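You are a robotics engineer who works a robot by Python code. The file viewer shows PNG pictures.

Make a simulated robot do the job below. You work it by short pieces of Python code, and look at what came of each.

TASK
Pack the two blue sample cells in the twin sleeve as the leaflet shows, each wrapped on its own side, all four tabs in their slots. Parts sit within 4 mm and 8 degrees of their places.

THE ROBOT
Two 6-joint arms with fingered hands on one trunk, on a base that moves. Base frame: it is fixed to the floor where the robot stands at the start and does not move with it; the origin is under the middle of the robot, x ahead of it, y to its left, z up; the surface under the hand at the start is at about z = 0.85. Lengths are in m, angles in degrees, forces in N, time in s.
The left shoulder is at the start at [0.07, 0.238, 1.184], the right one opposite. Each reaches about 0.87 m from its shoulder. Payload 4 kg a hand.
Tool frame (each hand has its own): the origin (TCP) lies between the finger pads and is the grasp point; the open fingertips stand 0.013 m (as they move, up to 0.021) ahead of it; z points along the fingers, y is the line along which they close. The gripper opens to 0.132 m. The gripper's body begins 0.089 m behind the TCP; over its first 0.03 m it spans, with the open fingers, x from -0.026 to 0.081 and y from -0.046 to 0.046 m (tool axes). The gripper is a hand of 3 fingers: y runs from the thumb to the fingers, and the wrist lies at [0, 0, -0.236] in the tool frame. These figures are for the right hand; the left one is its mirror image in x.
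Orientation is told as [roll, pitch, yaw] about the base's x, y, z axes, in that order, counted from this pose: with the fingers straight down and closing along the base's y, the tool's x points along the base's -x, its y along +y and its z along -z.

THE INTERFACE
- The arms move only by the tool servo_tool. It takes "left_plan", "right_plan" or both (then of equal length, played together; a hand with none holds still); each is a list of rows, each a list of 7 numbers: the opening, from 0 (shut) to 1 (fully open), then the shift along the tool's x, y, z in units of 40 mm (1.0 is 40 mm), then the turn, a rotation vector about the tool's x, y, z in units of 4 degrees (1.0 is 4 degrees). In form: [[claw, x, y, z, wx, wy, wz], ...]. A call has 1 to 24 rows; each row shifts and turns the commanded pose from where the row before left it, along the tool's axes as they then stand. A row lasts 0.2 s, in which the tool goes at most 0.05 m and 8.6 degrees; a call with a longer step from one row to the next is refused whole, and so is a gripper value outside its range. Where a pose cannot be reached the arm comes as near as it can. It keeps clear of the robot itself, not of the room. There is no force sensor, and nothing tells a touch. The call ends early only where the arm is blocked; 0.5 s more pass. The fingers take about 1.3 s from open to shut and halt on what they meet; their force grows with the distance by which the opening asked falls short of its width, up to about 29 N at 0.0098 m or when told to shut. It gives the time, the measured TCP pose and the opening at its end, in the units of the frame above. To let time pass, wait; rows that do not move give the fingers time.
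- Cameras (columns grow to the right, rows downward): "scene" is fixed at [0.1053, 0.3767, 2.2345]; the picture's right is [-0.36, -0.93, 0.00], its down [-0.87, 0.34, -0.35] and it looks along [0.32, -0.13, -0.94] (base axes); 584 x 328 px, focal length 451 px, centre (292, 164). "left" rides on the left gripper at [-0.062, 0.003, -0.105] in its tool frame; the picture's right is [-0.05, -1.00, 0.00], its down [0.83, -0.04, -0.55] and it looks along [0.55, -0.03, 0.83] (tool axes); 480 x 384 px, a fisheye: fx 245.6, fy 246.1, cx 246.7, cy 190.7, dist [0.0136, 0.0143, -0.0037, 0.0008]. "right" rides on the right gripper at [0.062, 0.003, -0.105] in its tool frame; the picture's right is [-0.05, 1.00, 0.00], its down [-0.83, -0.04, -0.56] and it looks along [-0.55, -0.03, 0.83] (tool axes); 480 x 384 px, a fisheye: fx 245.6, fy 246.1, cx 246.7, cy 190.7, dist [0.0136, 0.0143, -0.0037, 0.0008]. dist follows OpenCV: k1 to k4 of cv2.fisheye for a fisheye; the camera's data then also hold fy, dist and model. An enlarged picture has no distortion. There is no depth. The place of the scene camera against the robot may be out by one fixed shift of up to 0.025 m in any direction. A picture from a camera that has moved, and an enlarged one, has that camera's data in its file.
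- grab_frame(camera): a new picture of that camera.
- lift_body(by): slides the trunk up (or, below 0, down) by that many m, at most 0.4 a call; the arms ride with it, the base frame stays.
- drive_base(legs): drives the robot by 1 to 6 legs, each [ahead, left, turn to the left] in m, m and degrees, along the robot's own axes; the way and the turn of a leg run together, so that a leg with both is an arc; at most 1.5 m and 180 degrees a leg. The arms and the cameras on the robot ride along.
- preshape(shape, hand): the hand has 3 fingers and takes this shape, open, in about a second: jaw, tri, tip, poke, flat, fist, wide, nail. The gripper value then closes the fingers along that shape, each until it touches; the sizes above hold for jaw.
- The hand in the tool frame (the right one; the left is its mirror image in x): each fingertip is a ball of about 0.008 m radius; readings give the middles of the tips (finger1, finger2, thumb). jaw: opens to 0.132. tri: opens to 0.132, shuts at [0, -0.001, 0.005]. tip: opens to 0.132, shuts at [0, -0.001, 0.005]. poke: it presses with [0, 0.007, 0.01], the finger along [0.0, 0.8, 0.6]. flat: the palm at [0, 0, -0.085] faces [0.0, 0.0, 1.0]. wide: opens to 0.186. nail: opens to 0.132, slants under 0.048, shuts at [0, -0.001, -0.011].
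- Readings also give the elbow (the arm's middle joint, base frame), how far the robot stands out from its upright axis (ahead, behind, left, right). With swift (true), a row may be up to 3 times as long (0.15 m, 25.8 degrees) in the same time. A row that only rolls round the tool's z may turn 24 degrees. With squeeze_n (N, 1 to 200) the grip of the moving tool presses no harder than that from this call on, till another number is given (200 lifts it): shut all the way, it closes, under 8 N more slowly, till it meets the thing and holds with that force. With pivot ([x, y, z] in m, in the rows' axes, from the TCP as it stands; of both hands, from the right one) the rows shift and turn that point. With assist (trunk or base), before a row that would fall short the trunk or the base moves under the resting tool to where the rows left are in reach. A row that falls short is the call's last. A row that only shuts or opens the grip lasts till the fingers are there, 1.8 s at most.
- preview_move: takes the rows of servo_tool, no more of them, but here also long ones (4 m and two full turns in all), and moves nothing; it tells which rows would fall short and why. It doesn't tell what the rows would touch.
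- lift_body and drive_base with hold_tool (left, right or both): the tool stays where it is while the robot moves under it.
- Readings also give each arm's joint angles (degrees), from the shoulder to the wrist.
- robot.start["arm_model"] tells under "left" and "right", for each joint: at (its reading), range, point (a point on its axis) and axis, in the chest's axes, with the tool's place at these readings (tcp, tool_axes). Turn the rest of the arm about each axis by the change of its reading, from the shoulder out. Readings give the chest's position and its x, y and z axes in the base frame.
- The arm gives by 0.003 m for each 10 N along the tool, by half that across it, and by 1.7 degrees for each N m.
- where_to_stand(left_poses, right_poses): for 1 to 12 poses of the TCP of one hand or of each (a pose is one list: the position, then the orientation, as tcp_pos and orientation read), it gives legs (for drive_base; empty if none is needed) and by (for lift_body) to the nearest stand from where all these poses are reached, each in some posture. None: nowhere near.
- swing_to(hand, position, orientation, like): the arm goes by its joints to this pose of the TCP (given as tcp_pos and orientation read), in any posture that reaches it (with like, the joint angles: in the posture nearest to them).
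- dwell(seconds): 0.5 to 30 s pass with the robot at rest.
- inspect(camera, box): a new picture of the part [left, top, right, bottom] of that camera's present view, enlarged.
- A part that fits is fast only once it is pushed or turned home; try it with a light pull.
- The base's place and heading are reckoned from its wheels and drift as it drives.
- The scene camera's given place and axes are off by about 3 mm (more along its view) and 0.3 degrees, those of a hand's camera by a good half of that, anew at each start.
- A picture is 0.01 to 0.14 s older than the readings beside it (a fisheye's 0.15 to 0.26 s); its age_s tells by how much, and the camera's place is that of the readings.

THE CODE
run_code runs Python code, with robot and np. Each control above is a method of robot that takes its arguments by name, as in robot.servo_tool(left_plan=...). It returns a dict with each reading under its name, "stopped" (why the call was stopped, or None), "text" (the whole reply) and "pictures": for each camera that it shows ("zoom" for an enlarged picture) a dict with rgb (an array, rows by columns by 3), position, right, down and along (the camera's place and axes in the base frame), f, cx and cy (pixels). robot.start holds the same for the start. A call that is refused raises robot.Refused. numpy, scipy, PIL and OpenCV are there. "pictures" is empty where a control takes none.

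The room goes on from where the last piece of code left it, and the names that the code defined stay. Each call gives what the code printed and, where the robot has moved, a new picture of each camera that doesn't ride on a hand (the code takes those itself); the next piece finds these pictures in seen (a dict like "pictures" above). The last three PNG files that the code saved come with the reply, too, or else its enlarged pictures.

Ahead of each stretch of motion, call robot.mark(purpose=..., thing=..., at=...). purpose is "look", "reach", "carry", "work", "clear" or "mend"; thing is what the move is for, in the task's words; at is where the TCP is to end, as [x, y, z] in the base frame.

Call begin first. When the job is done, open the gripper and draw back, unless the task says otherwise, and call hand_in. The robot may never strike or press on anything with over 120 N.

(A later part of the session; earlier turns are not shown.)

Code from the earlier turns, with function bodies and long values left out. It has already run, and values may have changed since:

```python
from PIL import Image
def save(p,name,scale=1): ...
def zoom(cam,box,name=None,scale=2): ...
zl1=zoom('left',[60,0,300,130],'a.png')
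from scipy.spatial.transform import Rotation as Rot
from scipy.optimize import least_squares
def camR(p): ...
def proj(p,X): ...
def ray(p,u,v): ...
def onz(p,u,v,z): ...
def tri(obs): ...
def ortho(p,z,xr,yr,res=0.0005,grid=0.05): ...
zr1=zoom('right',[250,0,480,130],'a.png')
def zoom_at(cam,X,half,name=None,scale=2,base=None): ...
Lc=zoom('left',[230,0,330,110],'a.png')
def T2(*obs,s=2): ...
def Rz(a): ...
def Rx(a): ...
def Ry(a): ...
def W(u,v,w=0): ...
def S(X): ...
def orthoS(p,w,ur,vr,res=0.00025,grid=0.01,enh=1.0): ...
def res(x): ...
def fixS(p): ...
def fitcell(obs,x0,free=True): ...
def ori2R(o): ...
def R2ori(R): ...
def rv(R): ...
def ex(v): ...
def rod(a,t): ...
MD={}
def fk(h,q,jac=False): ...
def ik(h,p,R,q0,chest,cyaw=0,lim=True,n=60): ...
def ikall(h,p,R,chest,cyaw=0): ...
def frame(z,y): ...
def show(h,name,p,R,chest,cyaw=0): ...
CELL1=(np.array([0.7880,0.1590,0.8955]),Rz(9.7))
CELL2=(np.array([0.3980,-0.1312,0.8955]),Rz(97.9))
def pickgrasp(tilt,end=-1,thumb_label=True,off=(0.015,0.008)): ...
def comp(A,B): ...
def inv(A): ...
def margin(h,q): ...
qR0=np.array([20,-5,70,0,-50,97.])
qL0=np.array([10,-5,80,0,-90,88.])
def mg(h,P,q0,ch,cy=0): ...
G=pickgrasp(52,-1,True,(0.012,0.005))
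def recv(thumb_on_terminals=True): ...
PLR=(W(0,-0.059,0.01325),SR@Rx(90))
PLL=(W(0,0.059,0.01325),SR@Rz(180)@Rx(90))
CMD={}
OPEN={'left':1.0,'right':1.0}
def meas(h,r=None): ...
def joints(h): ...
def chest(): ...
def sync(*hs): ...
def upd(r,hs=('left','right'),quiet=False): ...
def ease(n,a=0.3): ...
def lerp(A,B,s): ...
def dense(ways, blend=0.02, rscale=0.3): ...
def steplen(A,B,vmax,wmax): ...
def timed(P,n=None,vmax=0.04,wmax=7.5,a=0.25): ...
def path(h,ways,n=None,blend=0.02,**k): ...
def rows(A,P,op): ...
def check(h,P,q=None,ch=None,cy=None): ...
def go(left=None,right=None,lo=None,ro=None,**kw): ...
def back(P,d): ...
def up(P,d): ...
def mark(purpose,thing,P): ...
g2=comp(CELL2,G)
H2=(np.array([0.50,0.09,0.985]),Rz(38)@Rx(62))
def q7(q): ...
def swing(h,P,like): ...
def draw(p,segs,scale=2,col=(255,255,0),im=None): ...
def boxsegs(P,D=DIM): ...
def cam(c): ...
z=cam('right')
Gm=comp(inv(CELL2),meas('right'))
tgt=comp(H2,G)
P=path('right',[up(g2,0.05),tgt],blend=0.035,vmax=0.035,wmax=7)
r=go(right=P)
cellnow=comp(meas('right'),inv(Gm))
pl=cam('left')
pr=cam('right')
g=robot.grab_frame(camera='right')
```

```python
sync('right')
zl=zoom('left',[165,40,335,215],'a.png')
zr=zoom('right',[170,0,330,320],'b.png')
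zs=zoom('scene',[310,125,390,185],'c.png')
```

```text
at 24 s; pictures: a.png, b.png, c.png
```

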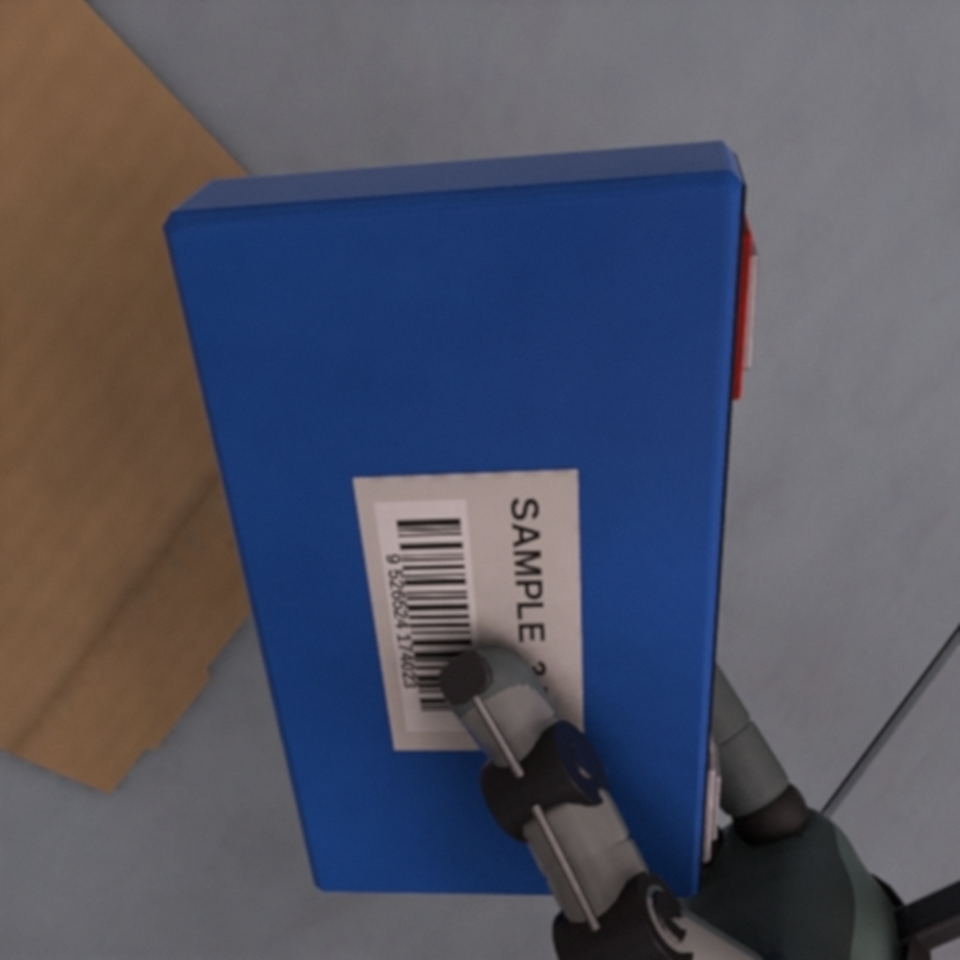

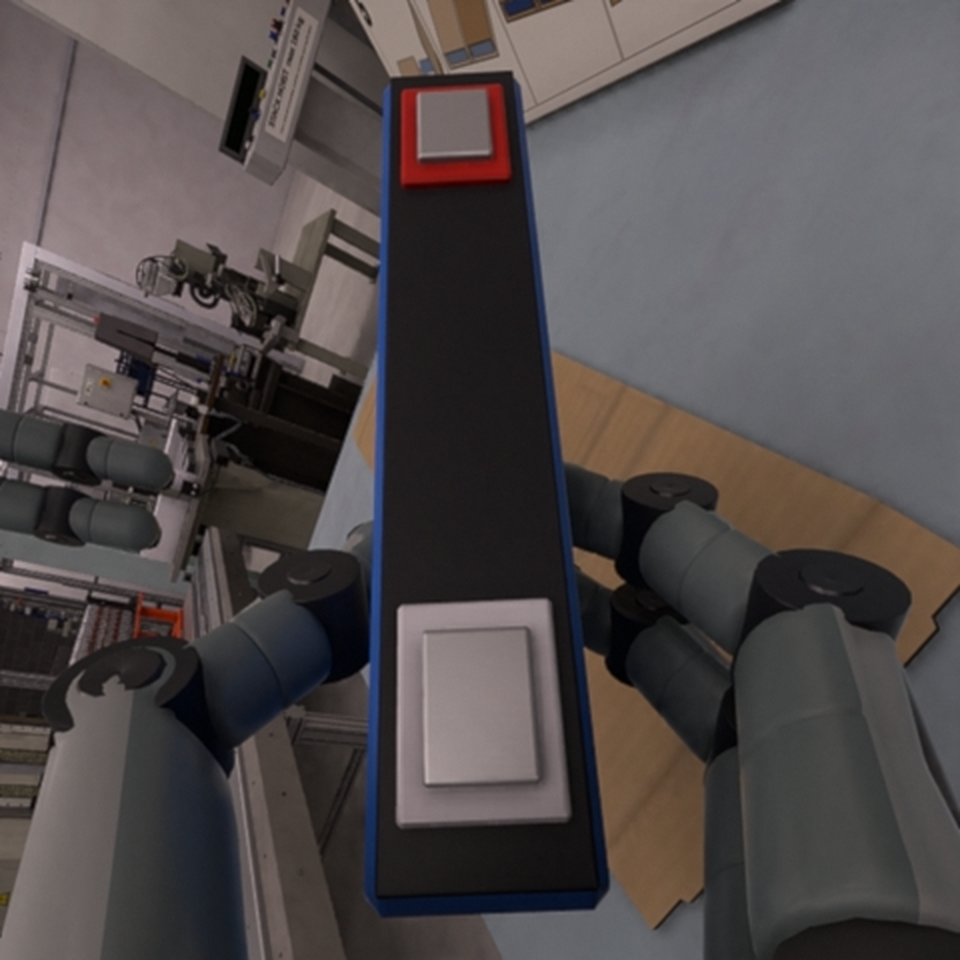

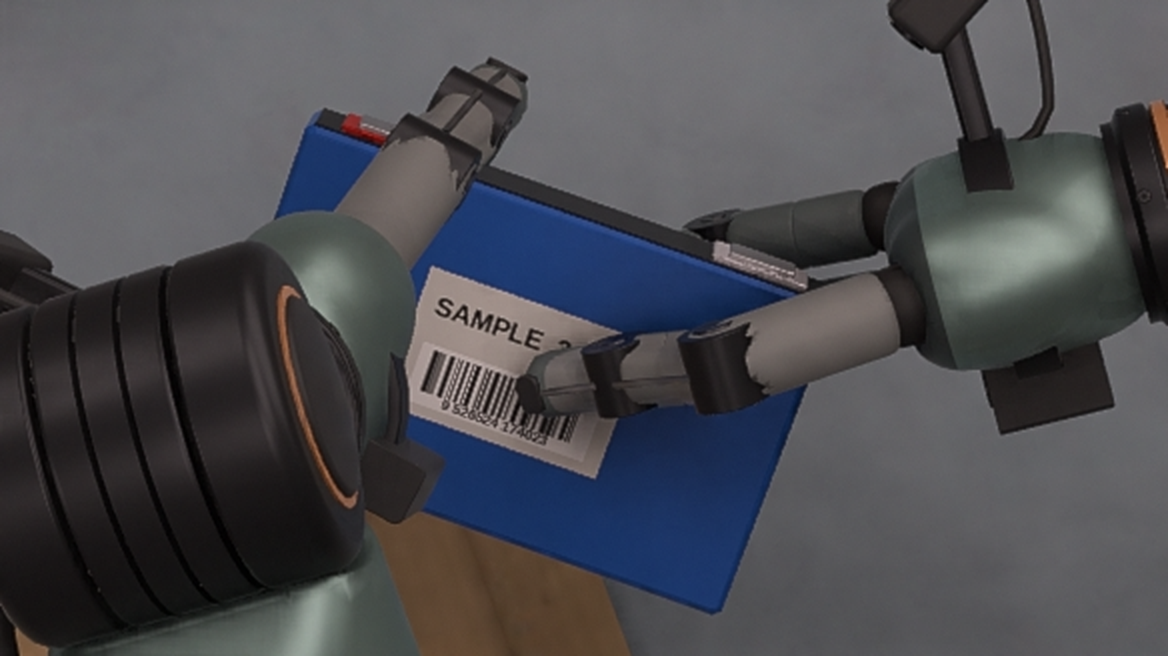

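```python
def fitpose(obs,P0,s=2,verbose=True,prior=None):
    def pose(x): return P0[0]+x[:3]/1000,ex(np.radians(x[3:6]))@P0[1]
    def res(x):
        p,R=pose(x); o=[]
        for pic,u,v,X in obs:
            o+=list(np.cross(ray(pic,u/s,v/s),p+R@np.array(X)/1000-pic['position'])*1000)
        if prior is not None: o+=list(x*np.array(prior))
        return np.array(o)
    so=least_squares(res,np.zeros(6))
    if verbose: print('shift',np.round(so.x,2),'res',np.round(np.linalg.norm(so.fun[:3*len(obs)].reshape(-1,3),axis=1),1))
    return pose(so.x)
A_,B_,C_=73.2,12.5,44.7
ol=[(zl,170,218,(A_,B_,-C_)),(zl,738,178,(A_,B_,C_)),(zl,318,890,(-A_,B_,-C_)),(zl,698,893,(-A_,B_,C_)),(zl,213,181,(A_,-B_,-C_)),(zl,726,142,(A_,-B_,C_))]
orr=[(zr,391,77,(72.3,11.6,46)),(zr,512,72,(72.3,-11.6,46)),(zr,376,897,(-72.3,11.6,46)),(zr,597,891,(-72.3,-11.6,46))]
fitpose(ol,cellnow); cn=fitpose(ol+orr,cellnow)
print(cn[0],Rot.from_matrix(cn[1]).as_euler('xyz',degrees=True))
Image.fromarray(draw(zl,boxsegs(cn))).save('a.png')
hl=comp(cn,recv()); print(hl[0],R2ori(hl[1]))
def pv(left=None,right=None):
    for h,P in (('left',left),('right',right)):
        if P is None: continue
        P=list(P); 
        if len(P)>24: P=[P[i] for i in np.round(np.linspace(0,len(P)-1,24)).astype(int)]
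        print(robot.preview_move(**{h+'_plan':rows(CMD[h],P,OPEN[h])})['text'].split('\n')[0])
P=path('left',[back(hl,0.045),hl]); check('left',P); pv(left=P)
```

```text
shift [ 0.8   4.08 -3.32 -0.66  2.33  2.64] res [0.2 0.5 0.3 0.5 0.5 0.4]
shift [ 0.62  4.51 -2.7  -0.77  1.61  3.02] res [0.6 0.3 0.6 0.5 0.7 0.5 0.5 0.5 0.2 0.2]
[0.4874 0.0661 0.9779] [54.8297 -1.981  48.4304]
[0.4843 0.0686 0.9837] [-35.1703  -1.981   48.4304]
left n 4 min margin 3 at 2 [ -8. -20. 115.   5. -81. 131.] end [ -7. -20. 111.   4. -78. 131.] max dq 12.0 err 0.0000
left hand would fall short: row 2, 3, 4 (row 2: the arm would meet the robot's body; short by 0.039 m and 7.0 degrees; no clear posture reaches the last pose from here; it does with the base -0.071 m ahead and -0.071 to the left; it does with the tool turned by [-13.0, -2.0, -6.0] degrees about the base axes; with assist the robot looks for a place from which the rows are in reach)
at 24 s; pictures: scene, a.png
```

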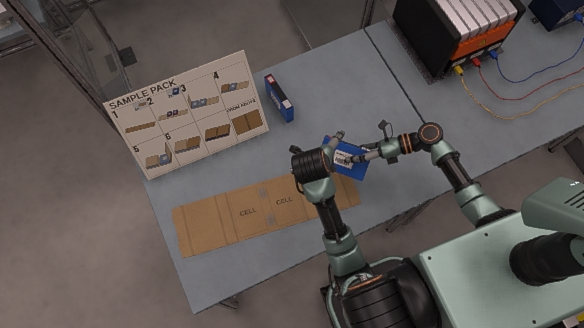

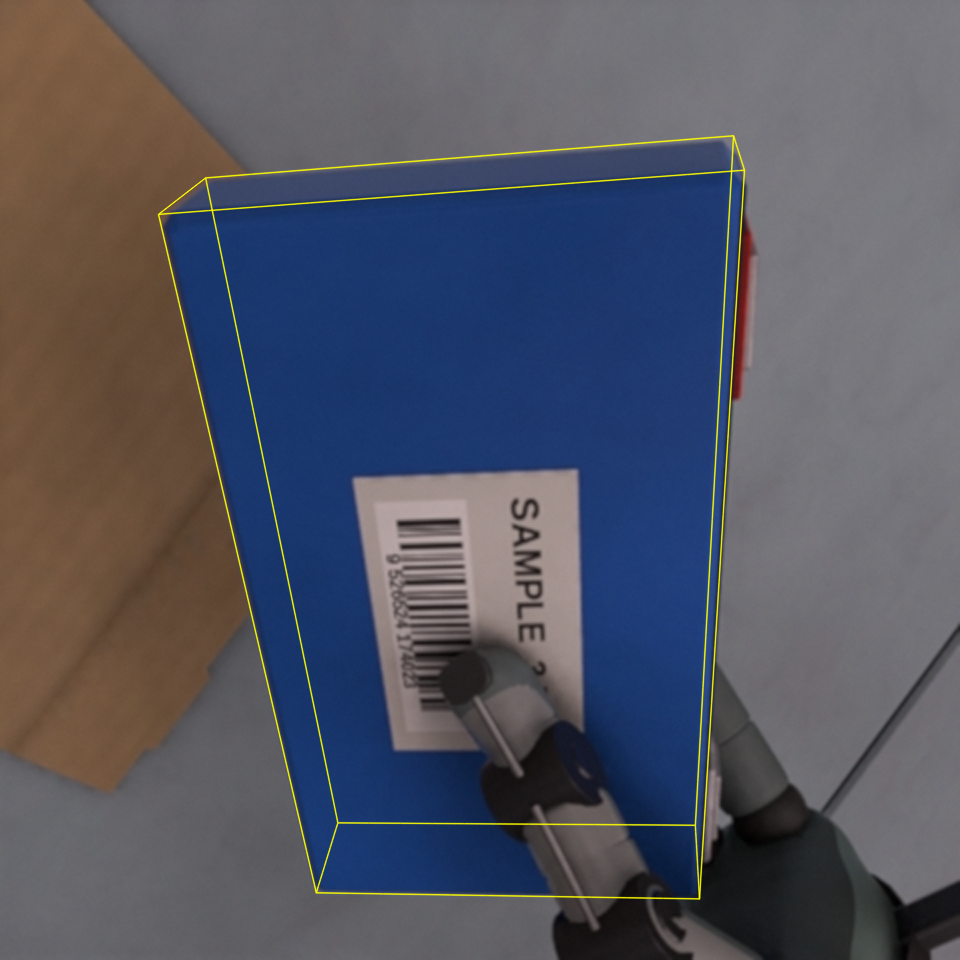

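```python
def fkW(h,q):
    c,cy=chest(); p,R=fk(h,q); return Rz(cy)@p+c,Rz(cy)@R
def okq(h,q):
    q0=joints(h); P=[fkW(h,q0+(np.array(q)-q0)*s) for s in (0.34,0.67,1)]
    t=robot.preview_move(**{h+'_plan':rows(CMD[h],P,OPEN[h])})['text'].split('\n')[0]
    return 'short' not in t,t
print(okq('left',[10,0,100,10,-90,120]))
for q1 in (-10,5,20,35,50,65):
    out=[]
    for q4 in (60,100):
        lo,hi=-26,5
        for i in range(5):
            m=(lo+hi)/2
            if okq('left',[q1,m,q4,10,-80,120])[0]: hi=m
            else: lo=m
        out.append(round(hi,1))
    print(q1,out)
```

```text
(True, 'every row is in reach')
-10 [-9.5, -9.5]
5 [-9.5, -9.5]
20 [-8.6, -8.6]
35 [-12.4, -12.4]
50 [-15.3, -15.3]
65 [-17.3, -18.2]
at 24 s; pictures: scene
```

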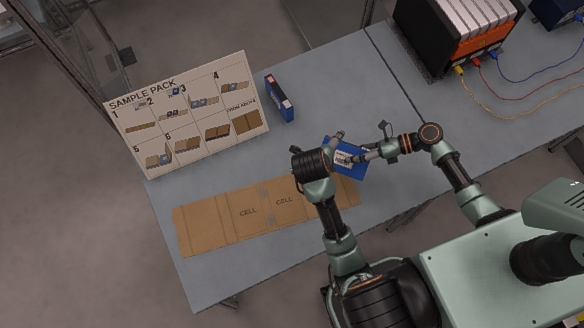

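```python
from scipy.optimize import minimize
def q2lim(q1): return np.interp(q1,[-10,5,20,35,50,65,90],[-9.5,-9.5,-8.6,-12.4,-15.3,-17.5,-20])
def margin(h,q):
    rg=MD[h]['rng'].copy(); rg[2,0]=18; rg[1,0]=q2lim(q[0]); m=np.minimum(q-rg[:,0],rg[:,1]-q); m[[0,2,3,5]]*=0.5; return m.min()
def mg(h,P,q0,ch,cy=0):
    q,e=ik(h,P[0],P[1],q0,ch,cy,lim=False); return (round(margin(h,q),1) if e<1e-3 else -99),np.round(q)
Gm=comp(inv(cn),meas('right')); c,cy=chest()
def Hp(x): return np.array(x[:3]),Rot.from_euler('xyz',x[3:6],degrees=True).as_matrix()
def mm(h,P,q0,c,cy):
    q,e=ik(h,P[0],P[1],q0,c,cy,lim=False,n=25); return margin(h,q)-e*2000,q
x0=np.r_[cn[0],54.8,-2,48.4]; sc=np.array([.01,.01,.01,2,2,2])
def cost(z):
    x=x0+z*sc; H=Hp(x); a,_=mm('right',comp(H,Gm),joints('right'),c,cy); hl=comp(H,recv()); b,_=mm('left',hl,joints('left'),c,cy); b2,_=mm('left',back(hl,0.05),joints('left'),c,cy)
    return sum(max(0,4-m)**2 for m in (a,b,b2))+0.01*z@z+1e4*max(0,0.955-x[2])**2*100
so=minimize(cost,np.zeros(6),method='Powell',options=dict(maxfev=1500,xtol=0.05,ftol=1e-3)); x=x0+so.x*sc; print(x,so.fun)
H=Hp(x); hl=comp(H,recv()); print(mg('right',comp(H,Gm),joints('right'),c,cy),mg('left',hl,joints('left'),c,cy),mg('left',back(hl,0.05),joints('left'),c,cy))
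```

```text
[ 0.5965  0.1134  0.9556 55.562  -1.2383 50.4423] 5.348829717327305
(np.float64(2.3), array([ 38., -11.,  23.,  73., -63.,  37.])) (np.float64(3.1), array([ 13.,  -6.,  87.,  15., -72., 139.])) (np.float64(5.3), array([ 10.,  -4.,  98.,  17., -81., 141.]))
at 24 s; pictures: none, as the robot has not moved
```

```python
def recv(thumb_on_terminals=True,lean=0,b=0.002):
    t=np.radians(lean); z=np.array([-np.sin(t),-np.cos(t),0])
    return np.array([0,b,0])-0.005*z,frame(z,[0,0,-1. if thumb_on_terminals else 1])
for lean in (0,8):
    RV=recv(True,lean)
    def cost(z):
        x=x0+z*sc; H=Hp(x); a,_=mm('right',comp(H,Gm),joints('right'),c,cy); hl=comp(H,RV); b,_=mm('left',hl,joints('left'),c,cy); b2,_=mm('left',back(hl,0.05),joints('left'),c,cy)
        return sum(max(0,4-m)**2 for m in (a,b,b2))+0.004*z@z+1e4*max(0,0.965-x[2])**2*100
    so=minimize(cost,np.array([8,4,0,0,0,1.]),method='Nelder-Mead',options=dict(maxfev=900,initial_simplex=np.array([8,4,0,0,0,1.])+np.vstack([np.zeros(6),2*np.eye(6)]))); x=x0+so.x*sc; print(lean,x,so.fun)
    H=Hp(x); hl=comp(H,RV); print(mg('right',comp(H,Gm),joints('right'),c,cy),mg('left',hl,joints('left'),c,cy),mg('left',back(hl,0.05),joints('left'),c,cy))
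    print('place',mg('left',comp(PLR,RV),qL0,c,cy),mg('left',up(comp(PLR,RV),0.04),qL0,c,cy))
```

```text
0 [ 0.6165  0.0881  0.965  52.4931  9.3798 53.2741] 0.8760153530471713
(np.float64(3.9), array([ 43., -10.,  26.,  58., -67.,  51.])) (np.float64(3.9), array([ 18.,  -5.,  79.,  24., -72., 145.])) (np.float64(7.1), array([ 15.,  -2.,  91.,  27., -80., 148.]))
place (np.float64(13.7), array([  9.,   4.,  84.,   4., -93.,  85.])) (np.float64(14.2), array([   9.,    5.,   91.,    5., -100.,   86.]))
8 [ 0.5869  0.0961  0.9657 53.5199  0.736  57.3629] 0.5303332188070702
(np.float64(4.0), array([ 39.,  -9.,  26.,  67., -70.,  40.])) (np.float64(4.0), array([ 13.,  -5.,  88.,  22., -75., 144.])) (np.float64(7.3), array([ 10.,  -2.,  98.,  25., -82., 147.]))
place (np.float64(12.5), array([ 15.,   4.,  75.,   3., -98.,  85.])) (np.float64(9.5), array([  15.,    4.,   82.,    3., -105.,   85.]))
at 24 s; pictures: none, as the robot has not moved
```

```python
RV=recv(True,0); H=Hp([0.6165,0.0881,0.967,52.5,9.4,53.3]); hl=comp(H,RV)
PR=path('right',[comp(H,Gm)],n=8); PL=path('left',[back(hl,0.05)],n=8)
check('right',PR); check('left',PL)
def pv(left=None,right=None):
    ok=True
    for h,P in (('left',left),('right',right)):
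        if P is None: continue
        P=list(P)
        if len(P)>24: P=[P[i] for i in np.round(np.linspace(0,len(P)-1,24)).astype(int)]
        t=robot.preview_move(**{h+'_plan':rows(CMD[h],P,OPEN[h])})['text'].split('\n')[0]; print(h,t); ok&=('short' not in t)
    return ok
_go=go
def go(left=None,right=None,**k):
    r=_go(left=left,right=right,**k)
    for key in r:
        if 'out of reach' in key or 'block' in key: print('!!',key,r[key]); sync(*[h for h in ('left','right') if h in key])
    return r
if pv(left=PL+[hl],right=PR):
    mark('carry','near blue sample cell, to pass it to the left hand',PR[-1])
    r=go(left=PL,right=PR,lo=np.linspace(1,0.92,8))
    cellnow=comp(meas('right'),inv(Gm))
    pl=cam('left'); Image.fromarray(draw(pl,boxsegs(cellnow))).save('a.png')
    pr=cam('right'); Image.fromarray(draw(pr,boxsegs(cellnow))).save('b.png')
```

```text
right n 8 min margin -2 at 3 [ 19. -10.  62.  58. -73.  58.] end [ 42. -10.  27.  58. -67.  52.] max dq 12.0 err 0.0000
left n 8 min margin 4 at 0 [   6.   -6.  121.   17. -108.  136.] end [ 15.  -2.  91.  27. -80. 148.] max dq 5.0 err 0.0000
left every row is in reach
right right hand would fall short: row 2, 3, 4, 5, 6, 7 (row 2: the arm would meet the robot's body; short by 0.007 m and 1.0 degrees; another posture of the arm reaches the last pose; with assist the robot looks for a place from which the rows are in reach)
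at 24 s; pictures: scene
```

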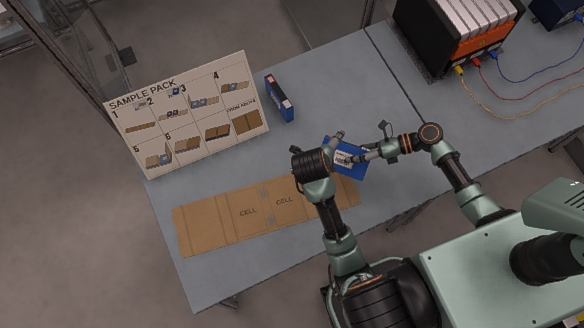

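```python
E=comp(H,Gm); mid=lerp(CMD['right'],E,0.5); mid=(mid[0]+np.array([0.005,-0.028,0]),mid[1])
PR=path('right',[mid,E],n=9,blend=0.04); PL=path('left',[back(hl,0.05)],n=9)
check('right',PR)
if pv(left=PL+[hl],right=PR):
    mark('carry','near blue sample cell, to pass it to the left hand',PR[-1])
    r=go(left=PL,right=PR,lo=np.linspace(1,0.92,9))
    cellnow=comp(meas('right'),inv(Gm))
    pl=cam('left'); Image.fromarray(draw(pl,boxsegs(cellnow))).save('a.png')
    pr=cam('right'); Image.fromarray(draw(pr,boxsegs(cellnow))).save('b.png')
```

```text
right n 9 min margin -0 at 0 [  4. -10.  78.  63. -74.  56.] end [ 42. -10.  27.  58. -67.  52.] max dq 10.0 err 0.0000
left every row is in reach
right every row is in reach
t 27.1 stopped: None chest [0.0063, -0.0009, 1.4347]
  left [0.5946 0.1151 1.0109] [-37.3, 9.3, 53.2] w 0.1204 err mm [ 1.5  0.3 -0.7] deg [ 0.2  0.1 -0.1] q [ 15.  -2.  92.  26. -81. 148.]
  right [0.6112 0.072  0.9754] [-58.2, 23.8, -172.1] w 0.0217 err mm [ 0.1 -1.4  1.4] deg [0.4 0.2 0. ] q [ 40. -10.  32.  57. -69.  54.]
at 27 s; pictures: scene, a.png, b.png
```

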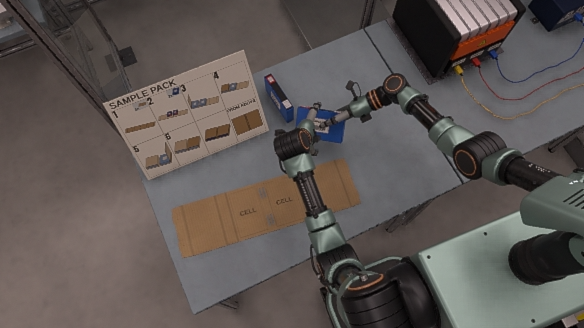

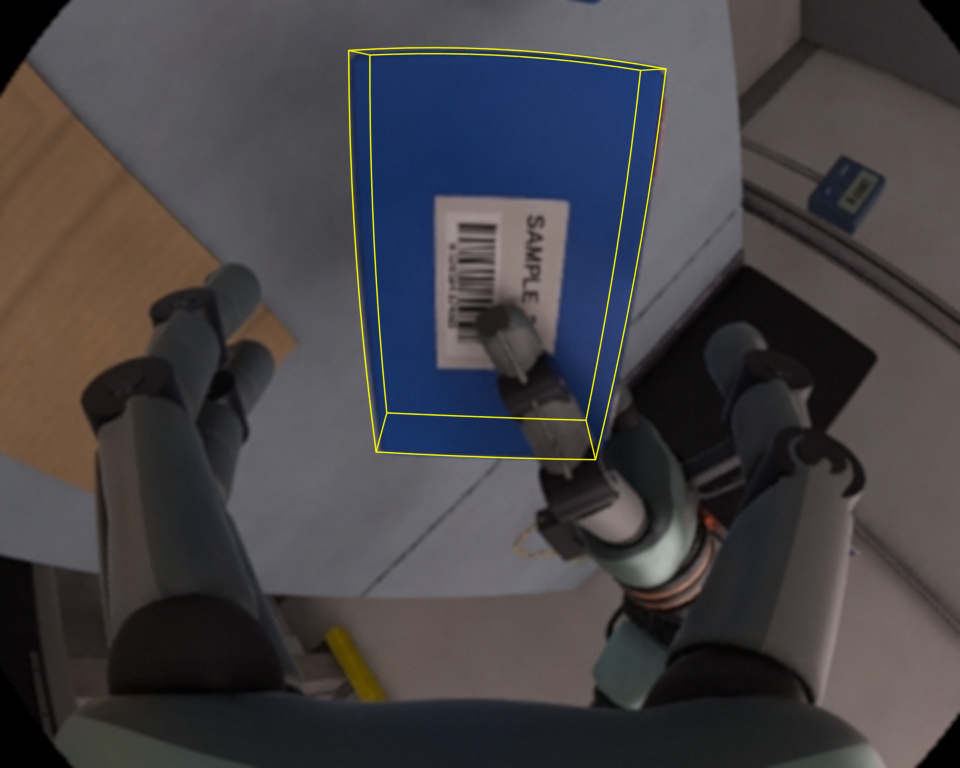

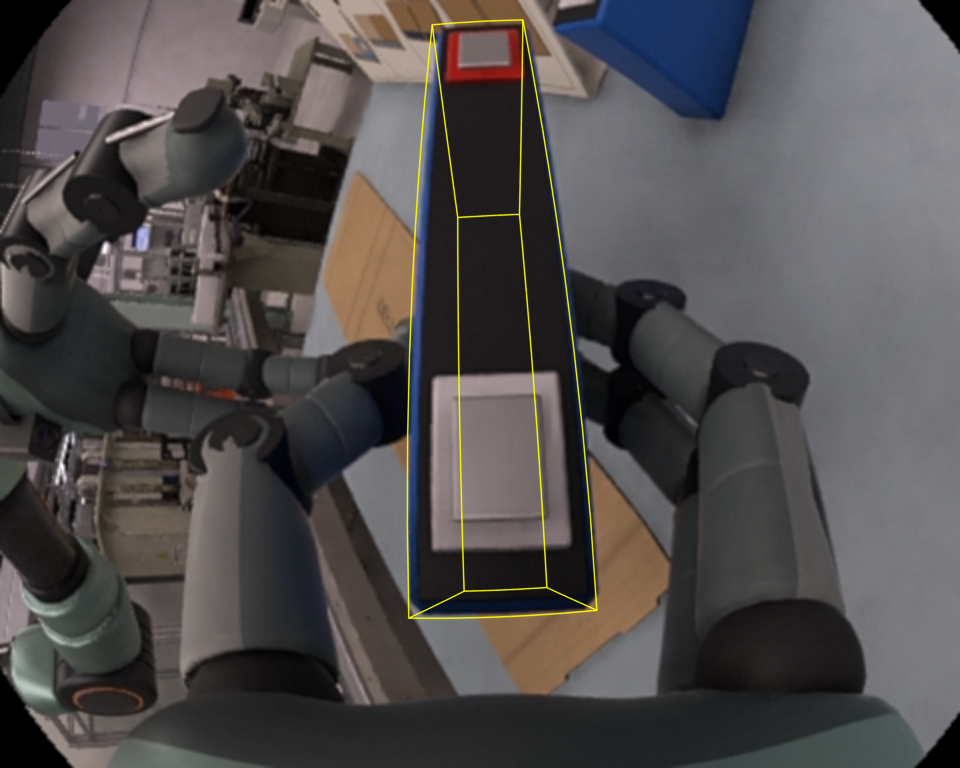

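```python
zoom('right',[20,30,140,150],'a.png')
hl=comp(cellnow,RV)
mark('reach','near blue sample cell, to take it from the right hand',hl)
r=go(left=path('left',[hl],n=4),lo=np.linspace(0.9,0.8,4))
r=go(left=[hl],lo=0.0)
print(r['left_fingertips'])
cellnow=comp(meas('right'),inv(Gm))
pl=cam('left'); Image.fromarray(draw(pl,boxsegs(cellnow))).save('b.png')
pr=cam('right'); Image.fromarray(draw(pr,boxsegs(cellnow))).save('c.png')
```

```text
t 28.5 stopped: None chest [0.0065, -0.0008, 1.4347]
  left [0.6136 0.0891 0.9722] [-37.3, 9.4, 53.5] w 0.1031 err mm [-0.1 -0.9 -1.7] deg [-0.2 -0.1  0.1] q [ 18.  -6.  81.  23. -73. 146.]
t 29.8 stopped: None chest [0.0067, -0.0008, 1.4347]
  left [0.6134 0.0893 0.9719] [-37.3, 9.4, 53.5] w 0.0853 err mm [-0.3 -0.7 -2. ] deg [-0.2 -0.1  0.1] q [ 18.  -6.  81.  23. -73. 146.]
[[-0.0121, 0.0502, 0.0051], [0.0123, 0.0494, 0.0049], [0.0001, -0.0533, 0.0036]]
at 30 s; pictures: scene, a.png, b.png, c.png
```

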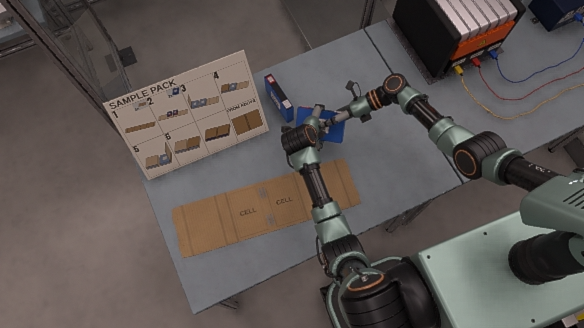

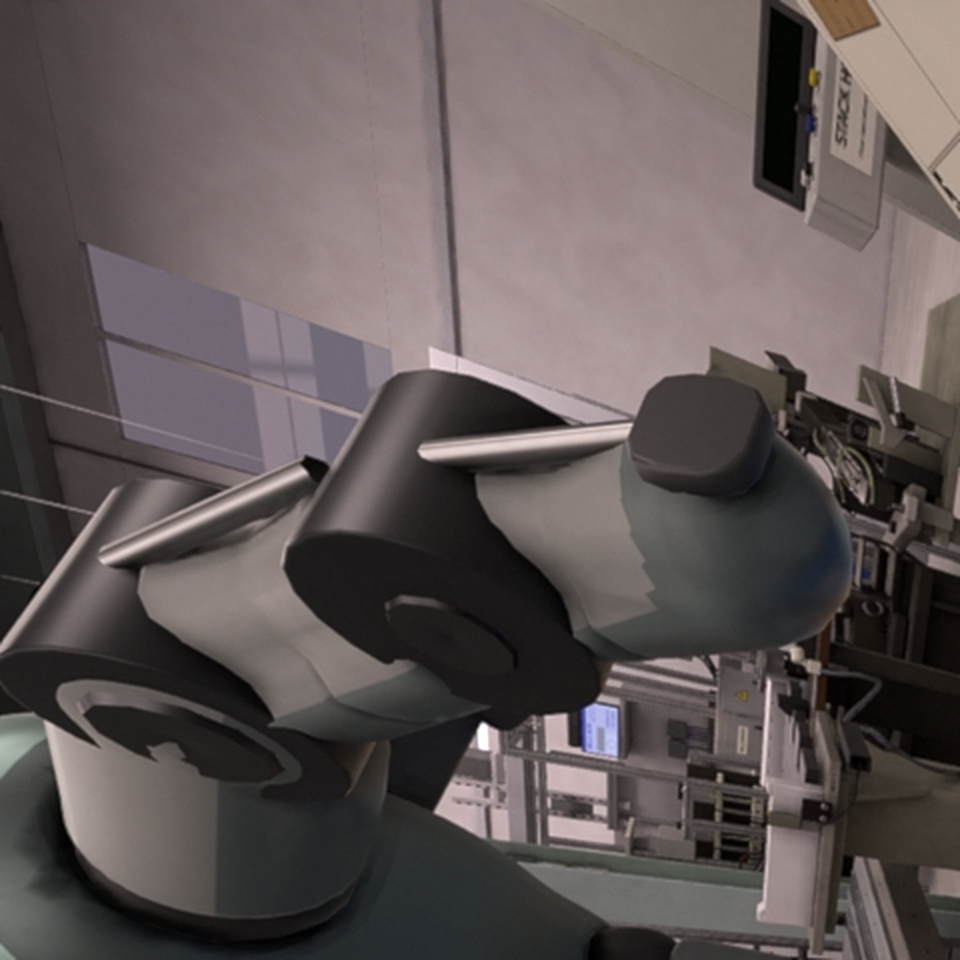

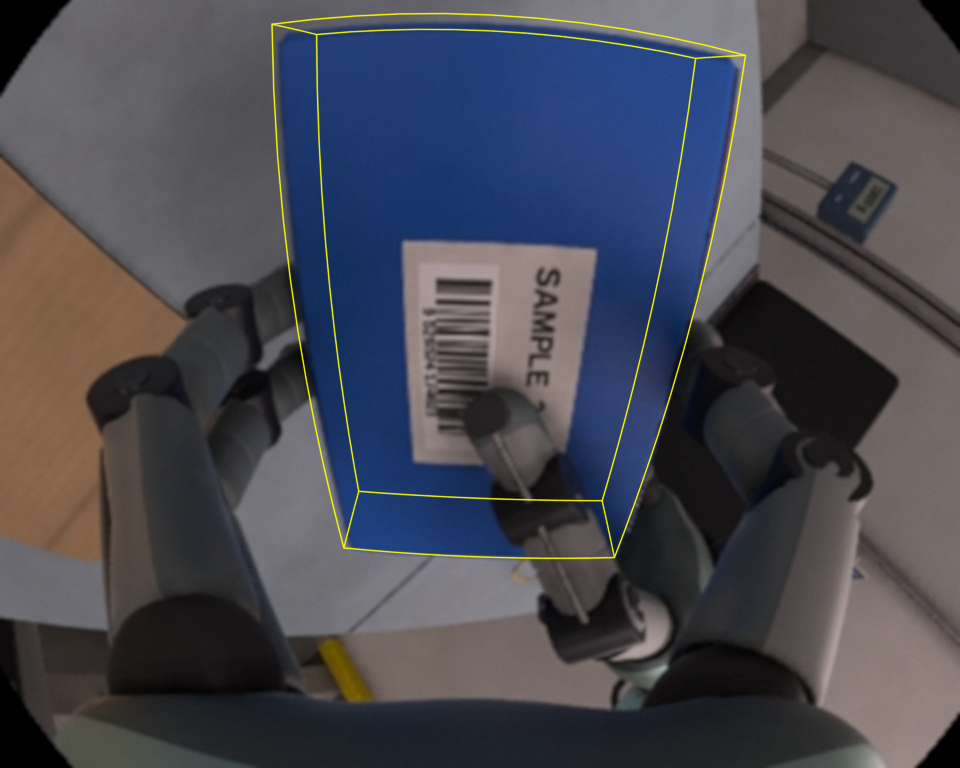

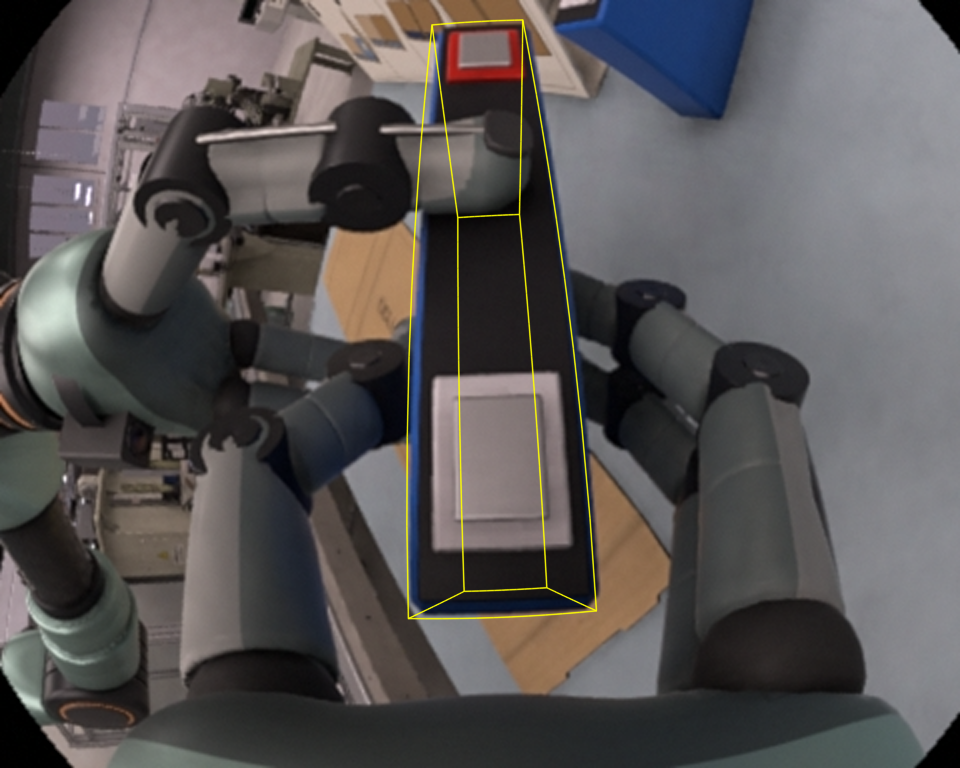

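```python
GL=comp(inv(cellnow),meas('left'))
RVb=recv(False,0)
for tilt in (52,60):
  G1=pickgrasp(tilt,-1,True,(0.014,0.005)); g1=comp(CELL1,G1)
  for cyw in (0,8,15):
    best=None
    for bx in (0.0,0.03,0.06,0.09):
      for by in np.arange(0.08,0.30,0.02):
        for z in (1.38,1.435):
          cc=np.array([bx,by,z])
          a=mm('right',g1,qR0,cc,cyw)[0]
          if a<-3: continue
          m=[a,mm('right',back(g1,0.05),qR0,cc,cyw)[0],mm('right',up(g1,0.04),qR0,cc,cyw)[0],mm('left',up(comp(PLL,RVb),0.03),qL0,cc,cyw)[0]]
          if best is None or min(m)>best[0]: best=(min(m),bx,round(by,2),z,np.round(m,1))
    print(tilt,cyw,best)
```

```text
52 0 (np.float64(-4.5168295205869295), 0.0, np.float64(0.22), 1.38, array([-0.6, -4.5, -1. , -3.7]))
52 8 (np.float64(-4.152937137316305), 0.0, np.float64(0.16), 1.38, array([ 1.4, -4.2, -0.3, -4. ]))
52 15 (np.float64(-3.712952959179456), 0.0, np.float64(0.1), 1.38, array([ 2. , -3.7,  0.4, -2.6]))
60 0 (np.float64(-5.106573588874744), 0.0, np.float64(0.22), 1.38, array([-0. , -5.1, -1.5, -3.7]))
60 8 (np.float64(-5.0434429896577555), 0.0, np.float64(0.16), 1.38, array([ 0.8, -5. , -1.3, -4. ]))
60 15 (np.float64(-4.693886681857233), 0.03, np.float64(0.12), 1.435, array([ 1.8, -3.1, -0.7, -4.7]))
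at 30 s; pictures: none, as the robot has not moved
```

```python
G1=pickgrasp(54,-1,True,(0.012,0.005)); g1=comp(CELL1,G1)
for bx,by in ((0.04,0.29),(0.06,0.30),(0.07,0.32)):
    cc=np.array([bx+0.004,by,1.435]); print(bx,by,[mg('right',P,qR0,cc) for P in (back(g1,0.11),g1,up(g1,0.04))])
SA=np.array([0.065,0.32,0])
pre1=back(g1,0.12); parkR=(pre1[0]-SA+np.array([0,0,0.005]),pre1[1])
R0_=CMD['right']
PR=[R0_,R0_]+path('right',[back(R0_,0.105),parkR],blend=0.03,n=17)
hov=up(comp(PLR,GL),0.03)
mid=lerp(CMD['left'],hov,0.5); mid=(mid[0]+np.array([0,0.0,0.025]),mid[1])
PL=[CMD['left']]*7+path('left',[mid,hov],blend=0.05,n=13)
check('right',PR); check('left',PL); ok=pv(left=PL,right=PR)
```

```text
0.04 0.29 [(np.float64(0.6), array([  8.,  -9.,  83.,   3., -38.,  76.])), (np.float64(4.7), array([ 32.,  -7.,  35.,   5., -15.,  77.])), (np.float64(2.7), array([ 28.,  -8.,  51.,   2., -25.,  79.]))]
0.06 0.3 [(np.float64(1.8), array([  4.,  -8.,  88.,   4., -39.,  75.])), (np.float64(3.5), array([ 26.,  -7.,  47.,   6., -19.,  75.])), (np.float64(2.0), array([ 22.,  -7.,  59.,   3., -28.,  78.]))]
0.07 0.32 [(np.float64(4.8), array([  2.,  -5.,  91.,   8., -40.,  75.])), (np.float64(4.7), array([ 23.,  -5.,  52.,  11., -21.,  72.])), (np.float64(3.5), array([ 20.,  -5.,  63.,   7., -30.,  75.]))]
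right n 19 min margin 3 at 0 [ 41. -10.  30.  57. -68.  53.] end [  1.  -5.  94.   7. -42.  75.] max dq 9.0 err 0.0000
left n 20 min margin 4 at 0 [ 18.  -5.  81.  24. -73. 145.] end [  8.   5.  90.   5. -98.  86.] max dq 7.0 err 0.0000
left every row is in reach
right every row is in reach
at 30 s; pictures: scene
```

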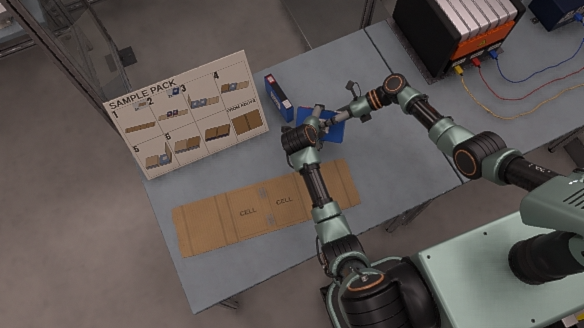

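```python
mark('clear','near blue sample cell',PR[-1])
r=go(right=[CMD['right']],ro=0.42)
mark('carry','near blue sample cell',hov)
r=go(left=PL[2:],right=PR[2:],ro=0.5)
print(r['left_fingertips'])
def sleevesegs():
    s=[]
    for sg in (1,-1):
        s+=[(W(-.082,sg*v),W(.082,sg*v)) for v in (.112,.1475,.253)]
        s+=[(W(sg*.082,-.253),W(sg*.082,.253))]
        for su in (1,-1):
            c_=[W(su*.0282,sg*.0035),W(su*.0621,sg*.0035),W(su*.0621,sg*.0082),W(su*.0282,sg*.0082)]; s+=list(zip(c_,c_[1:]+c_[:1]))
    return s
cellnow=comp(meas('left'),inv(GL))
pl=cam('left'); im=draw(pl,boxsegs(cellnow)); Image.fromarray(draw(pl,sleevesegs(),im=im,col=(0,255,0))).save('a.png')
zl=zoom('left',[100,0,400,290],'b.png')
zs=zoom_at('scene',cellnow[0],50,'c.png')
```

```text
t 31.8 stopped: None chest [0.0067, -0.0008, 1.4347]
  right [0.611  0.0723 0.9752] [-58.4, 23.9, -172.4] w 0.0557 err mm [-0.1 -1.1  1.2] deg [ 0.6  0.2 -0.2] q [ 40. -10.  32.  57. -69.  54.]
t 36.3 stopped: None chest [0.0039, 0.0002, 1.4347]
  left [0.4667 0.2673 0.8991] [-0.3, 0.2, -4.3] w 0.0816 err mm [ 1.7  0.6 -2. ] deg [-0.1  0.1 -0.3] q [  8.   5.  89.   5. -98.  86.]
  right [ 0.6157 -0.1793  0.9761] [-0.3, 54.0, -170.5] w 0.0656 err mm [0.2 0.1 0.1] deg [0.2 0.  0. ] q [  1.  -4.  94.   8. -42.  75.]
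[[-0.0121, 0.0502, 0.0051], [0.0123, 0.0494, 0.0049], [-0.0001, -0.0526, 0.0042]]
at 36 s; pictures: scene, a.png, b.png, c.png
```

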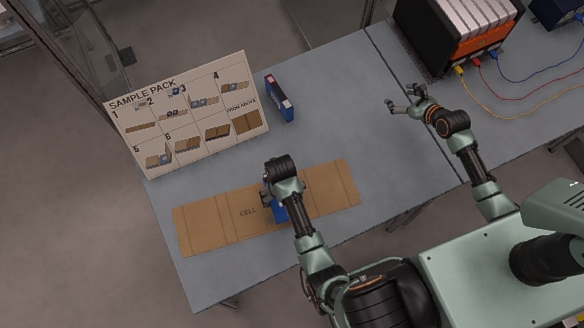

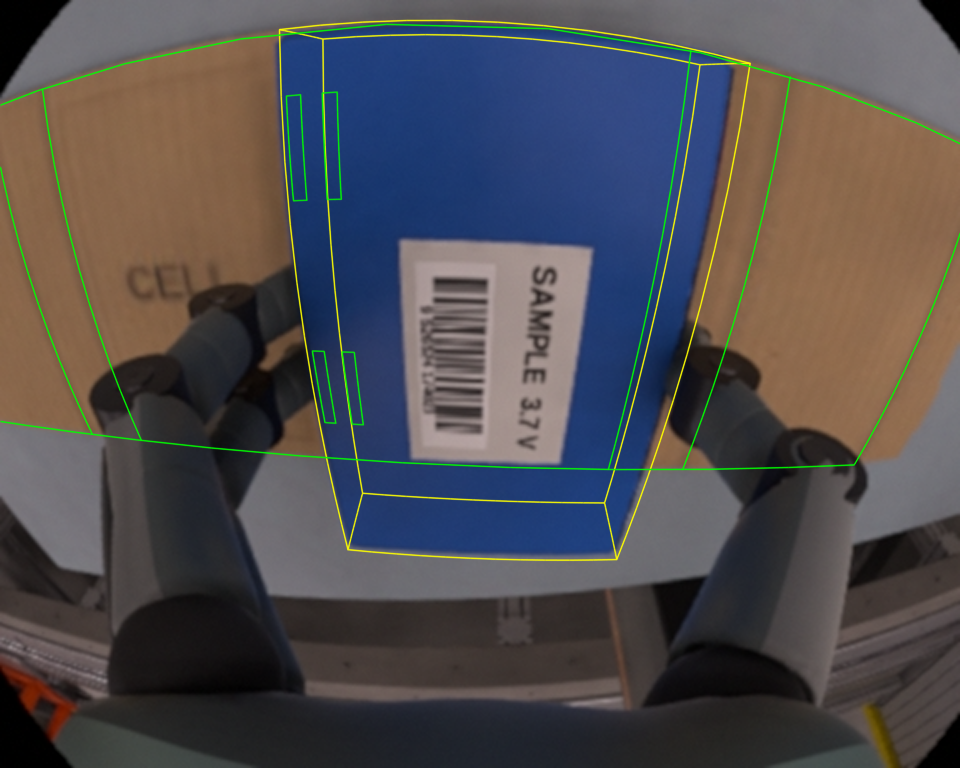

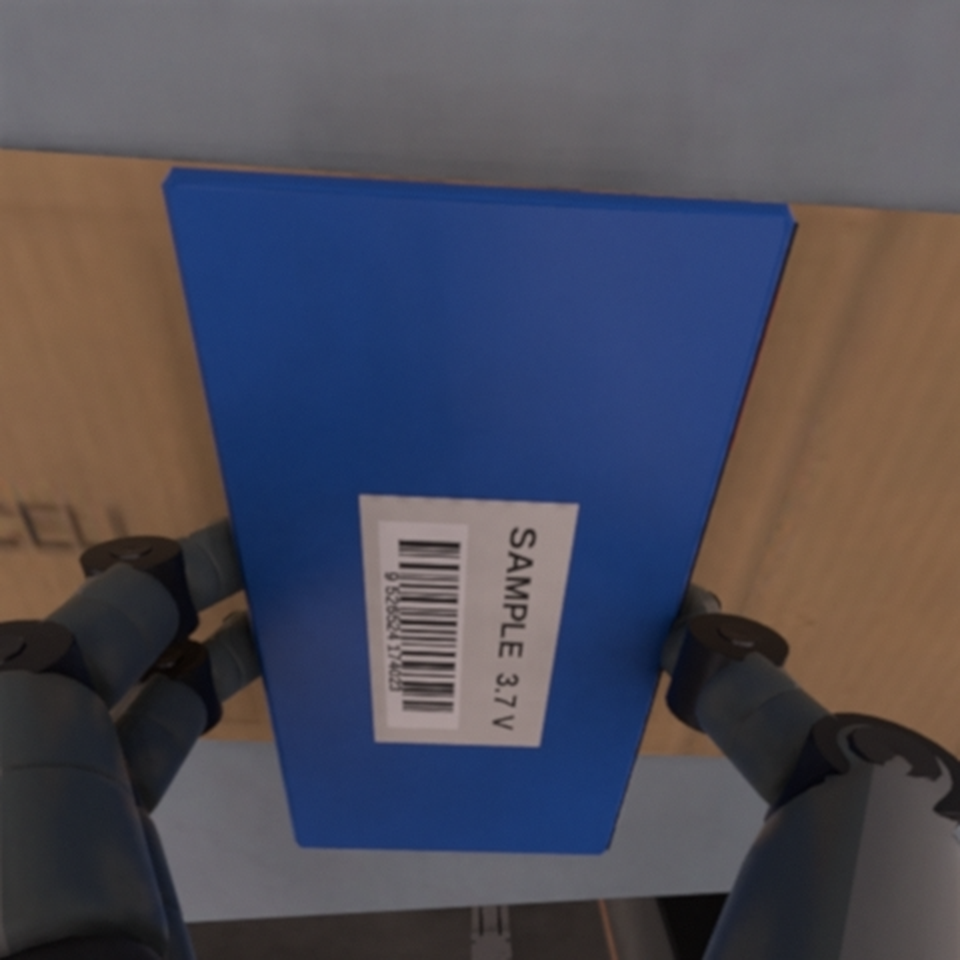

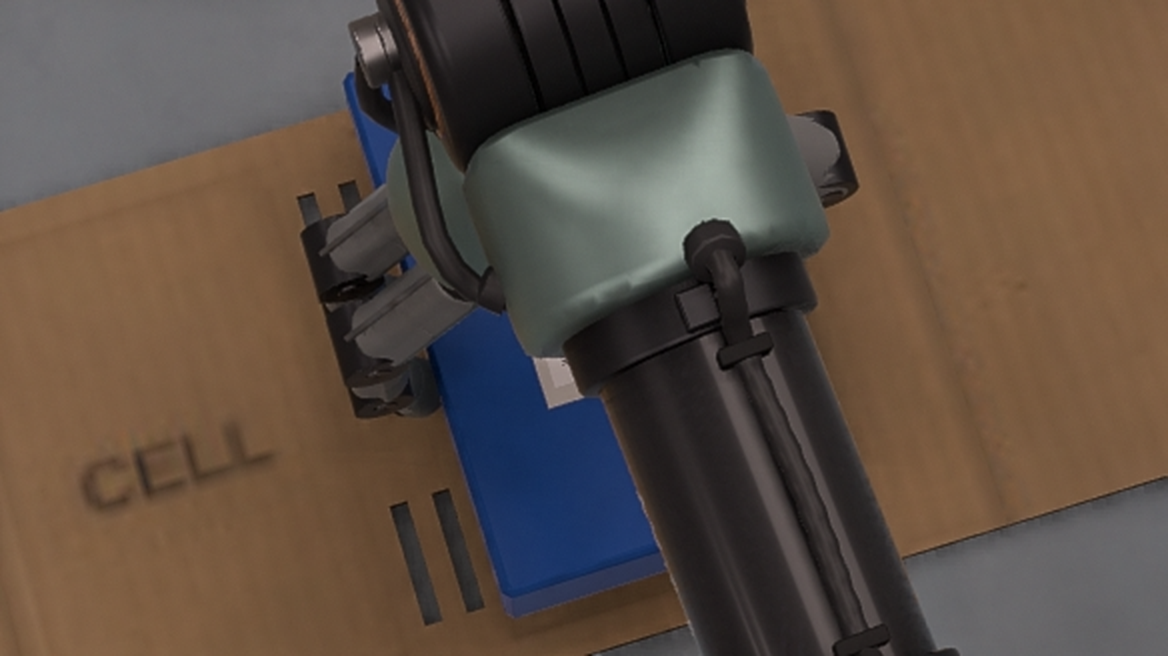

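```python
def oncell(pic,u,v,P,b=0.01325,s=2):
    d=ray(pic,u/s,v/s); n=P[1][:,1]; t=((P[0]+n*b-pic['position'])@n)/(d@n); return (pic['position']+t*d-P[0])@P[1]*1000
print([np.round(oncell(ol[0][0],u,v,cn),1) for u,v in ((353,477),(578,469),(394,750))])
o=[(zl,167,179,(A_,B_,-C_)),(zl,793,216,(A_,B_,C_)),(zl,297,846,(-A_,B_,-C_)),(zl,607,852,(-A_,B_,C_))]
cf=fitpose(o,cellnow)
print([np.round(oncell(zl,u,v,cf),1) for u,v in ((359,494),(579,504),(375,741),(540,746))])
print('cell in sleeve frame',S(cf[0])*1000,np.degrees(rv(cf[1]@PLR[1].T)))
def prof(p,w,ur,vr,axis,res=0.0002):
    im=orthoS(p,w,ur,vr,res,grid=10).astype(float).mean(2); g=np.median(im,axis=axis)
    x=(np.arange(vr[1],vr[0],-res) if axis==0 else np.arange(ur[1],ur[0],-res))[:len(g)]
    from scipy.ndimage import gaussian_filter1d as gf
    from scipy.signal import find_peaks
    d=gf(g,25)-gf(g,3); pk,_=find_peaks(d,height=0.7,distance=10); return [(round(x[i]*1000,1),round(d[i],1)) for i in pk]
print('left field',prof(zl1,0,(-0.07,-0.015),(-0.02,0.27),0))
print('right field',prof(zr1,0,(-0.07,-0.015),(-0.27,0.02),0))
print('right field L',prof(Lc,0,(-0.07,-0.015),(-0.12,0.02),0))
print('u',prof(zl1,0,(-0.08,0.08),(0.085,0.1),1))
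print('now',prof(pl,0,(0.02,0.07),(-0.27,-0.125),0),prof(pl,0,(0.02,0.07),(0.02,0.17),0))
Image.fromarray(orthoS(zl,0,(-0.1,0.1),(-0.2,0.1),enh=1.5)).save('a.png')
```

```text
[array([ 29.6,  13.3, -20.6]), array([29.4, 13.3, 20. ]), array([-31.4,  13.2, -20.8])]
shift [-0.27  1.13 -1.84  0.52  0.42  0.71] res [0.2 0.2 0.6 0.6]
[array([ 30.1,  13.3, -20.7]), array([29.9, 13.2, 20.2]), array([-30.8,  13.3, -20.7]), array([-31.1,  13.2,  20.2])]
cell in sleeve frame [  1.3085 -57.1756  39.3763] [0.4482 0.5588 0.4222]
left field [(np.float64(254.0), np.float64(4.5)), (np.float64(234.8), np.float64(1.3)), (np.float64(227.0), np.float64(0.7)), (np.float64(219.0), np.float64(1.0)), (np.float64(203.8), np.float64(0.9)), (np.float64(196.2), np.float64(0.9)), (np.float64(187.8), np.float64(0.9)), (np.float64(180.6), np.float64(1.6)), (np.float64(165.0), np.float64(0.8)), (np.float64(147.8), np.float64(5.8)), (np.float64(112.4), np.float64(6.5)), (np.float64(103.2), np.float64(2.1)), (np.float64(79.8), np.float64(1.4)), (np.float64(72.2), np.float64(1.0)), (np.float64(64.0), np.float64(1.0)), (np.float64(48.6), np.float64(0.9)), (np.float64(41.2), np.float64(1.3)), (np.float64(34.4), np.float64(1.0)), (np.float64(25.8), np.float64(1.2)), (np.float64(4.4), np.float64(14.9)), (np.float64(-7.4), np.float64(16.0)), (np.float64(-14.6), np.float64(1.7))]
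right field [(np.float64(7.0), np.float64(41.5)), (np.float64(-4.6), np.float64(41.2)), (np.float64(-13.8), np.float64(1.1)), (np.float64(-27.4), np.float64(1.0)), (np.float64(-35.4), np.float64(1.2)), (np.float64(-43.0), np.float64(1.1)), (np.float64(-58.0), np.float64(1.1)), (np.float64(-66.4), np.float64(1.3)), (np.float64(-73.6), np.float64(1.3)), (np.float64(-80.6), np.float64(1.0)), (np.float64(-88.8), np.float64(1.3)), (np.float64(-102.6), np.float64(2.8)), (np.float64(-111.6), np.float64(6.4)), (np.float64(-129.4), np.float64(0.7)), (np.float64(-147.0), np.float64(6.6)), (np.float64(-160.2), np.float64(1.2)), (np.float64(-167.2), np.float64(1.3)), (np.float64(-175.6), np.float64(0.9)), (np.float64(-183.4), np.float64(0.9)), (np.float64(-191.0), np.float64(1.3)), (np.float64(-198.2), np.float64(1.1)), (np.float64(-206.2), np.float64(0.9)), (np.float64(-213.6), np.float64(1.2)), (np.float64(-221.6), np.float64(1.0)), (np.float64(-229.2), np.float64(1.2)), (np.float64(-236.8), np.float64(0.9)), (np.float64(-252.8), np.float64(8.5))]
right field L [(np.float64(4.0), np.float64(20.2)), (np.float64(-7.8), np.float64(22.5)), (np.float64(-14.2), np.float64(1.8)), (np.float64(-28.0), np.float64(1.0)), (np.float64(-36.4), np.float64(1.2)), (np.float64(-43.6), np.float64(1.2)), (np.float64(-51.8), np.float64(0.8)), (np.float64(-58.8), np.float64(1.4)), (np.float64(-67.0), np.float64(1.2)), (np.float64(-74.4), np.float64(1.6)), (np.float64(-90.0), np.float64(1.4)), (np.float64(-103.6), np.float64(2.8)), (np.float64(-112.2), np.float64(6.8))]
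u [(np.float64(71.8), np.float64(3.3)), (np.float64(55.2), np.float64(0.7)), (np.float64(-10.2), np.float64(0.9)), (np.float64(-50.6), np.float64(0.7)), (np.float64(-73.4), np.float64(5.8))]
now [(np.float64(-126.6), np.float64(18.7)), (np.float64(-146.4), np.float64(4.6)), (np.float64(-167.6), np.float64(1.1)), (np.float64(-175.8), np.float64(1.1)), (np.float64(-183.2), np.float64(1.1)), (np.float64(-191.0), np.float64(1.0)), (np.float64(-198.6), np.float64(0.8)), (np.float64(-207.2), np.float64(0.9)), (np.float64(-214.0), np.float64(1.0)), (np.float64(-222.0), np.float64(1.2)), (np.float64(-229.8), np.float64(1.1)), (np.float64(-255.0), np.float64(36.6))] [(np.float64(154.0), np.float64(35.0)), (np.float64(129.6), np.float64(1.2)), (np.float64(112.8), np.float64(6.5)), (np.float64(103.8), np.float64(1.2)), (np.float64(95.4), np.float64(0.9)), (np.float64(80.6), np.float64(1.1)), (np.float64(57.6), np.float64(1.0)), (np.float64(49.6), np.float64(1.0)), (np.float64(42.6), np.float64(1.1)), (np.float64(35.2), np.float64(0.8))]
at 36 s; pictures: a.png
```

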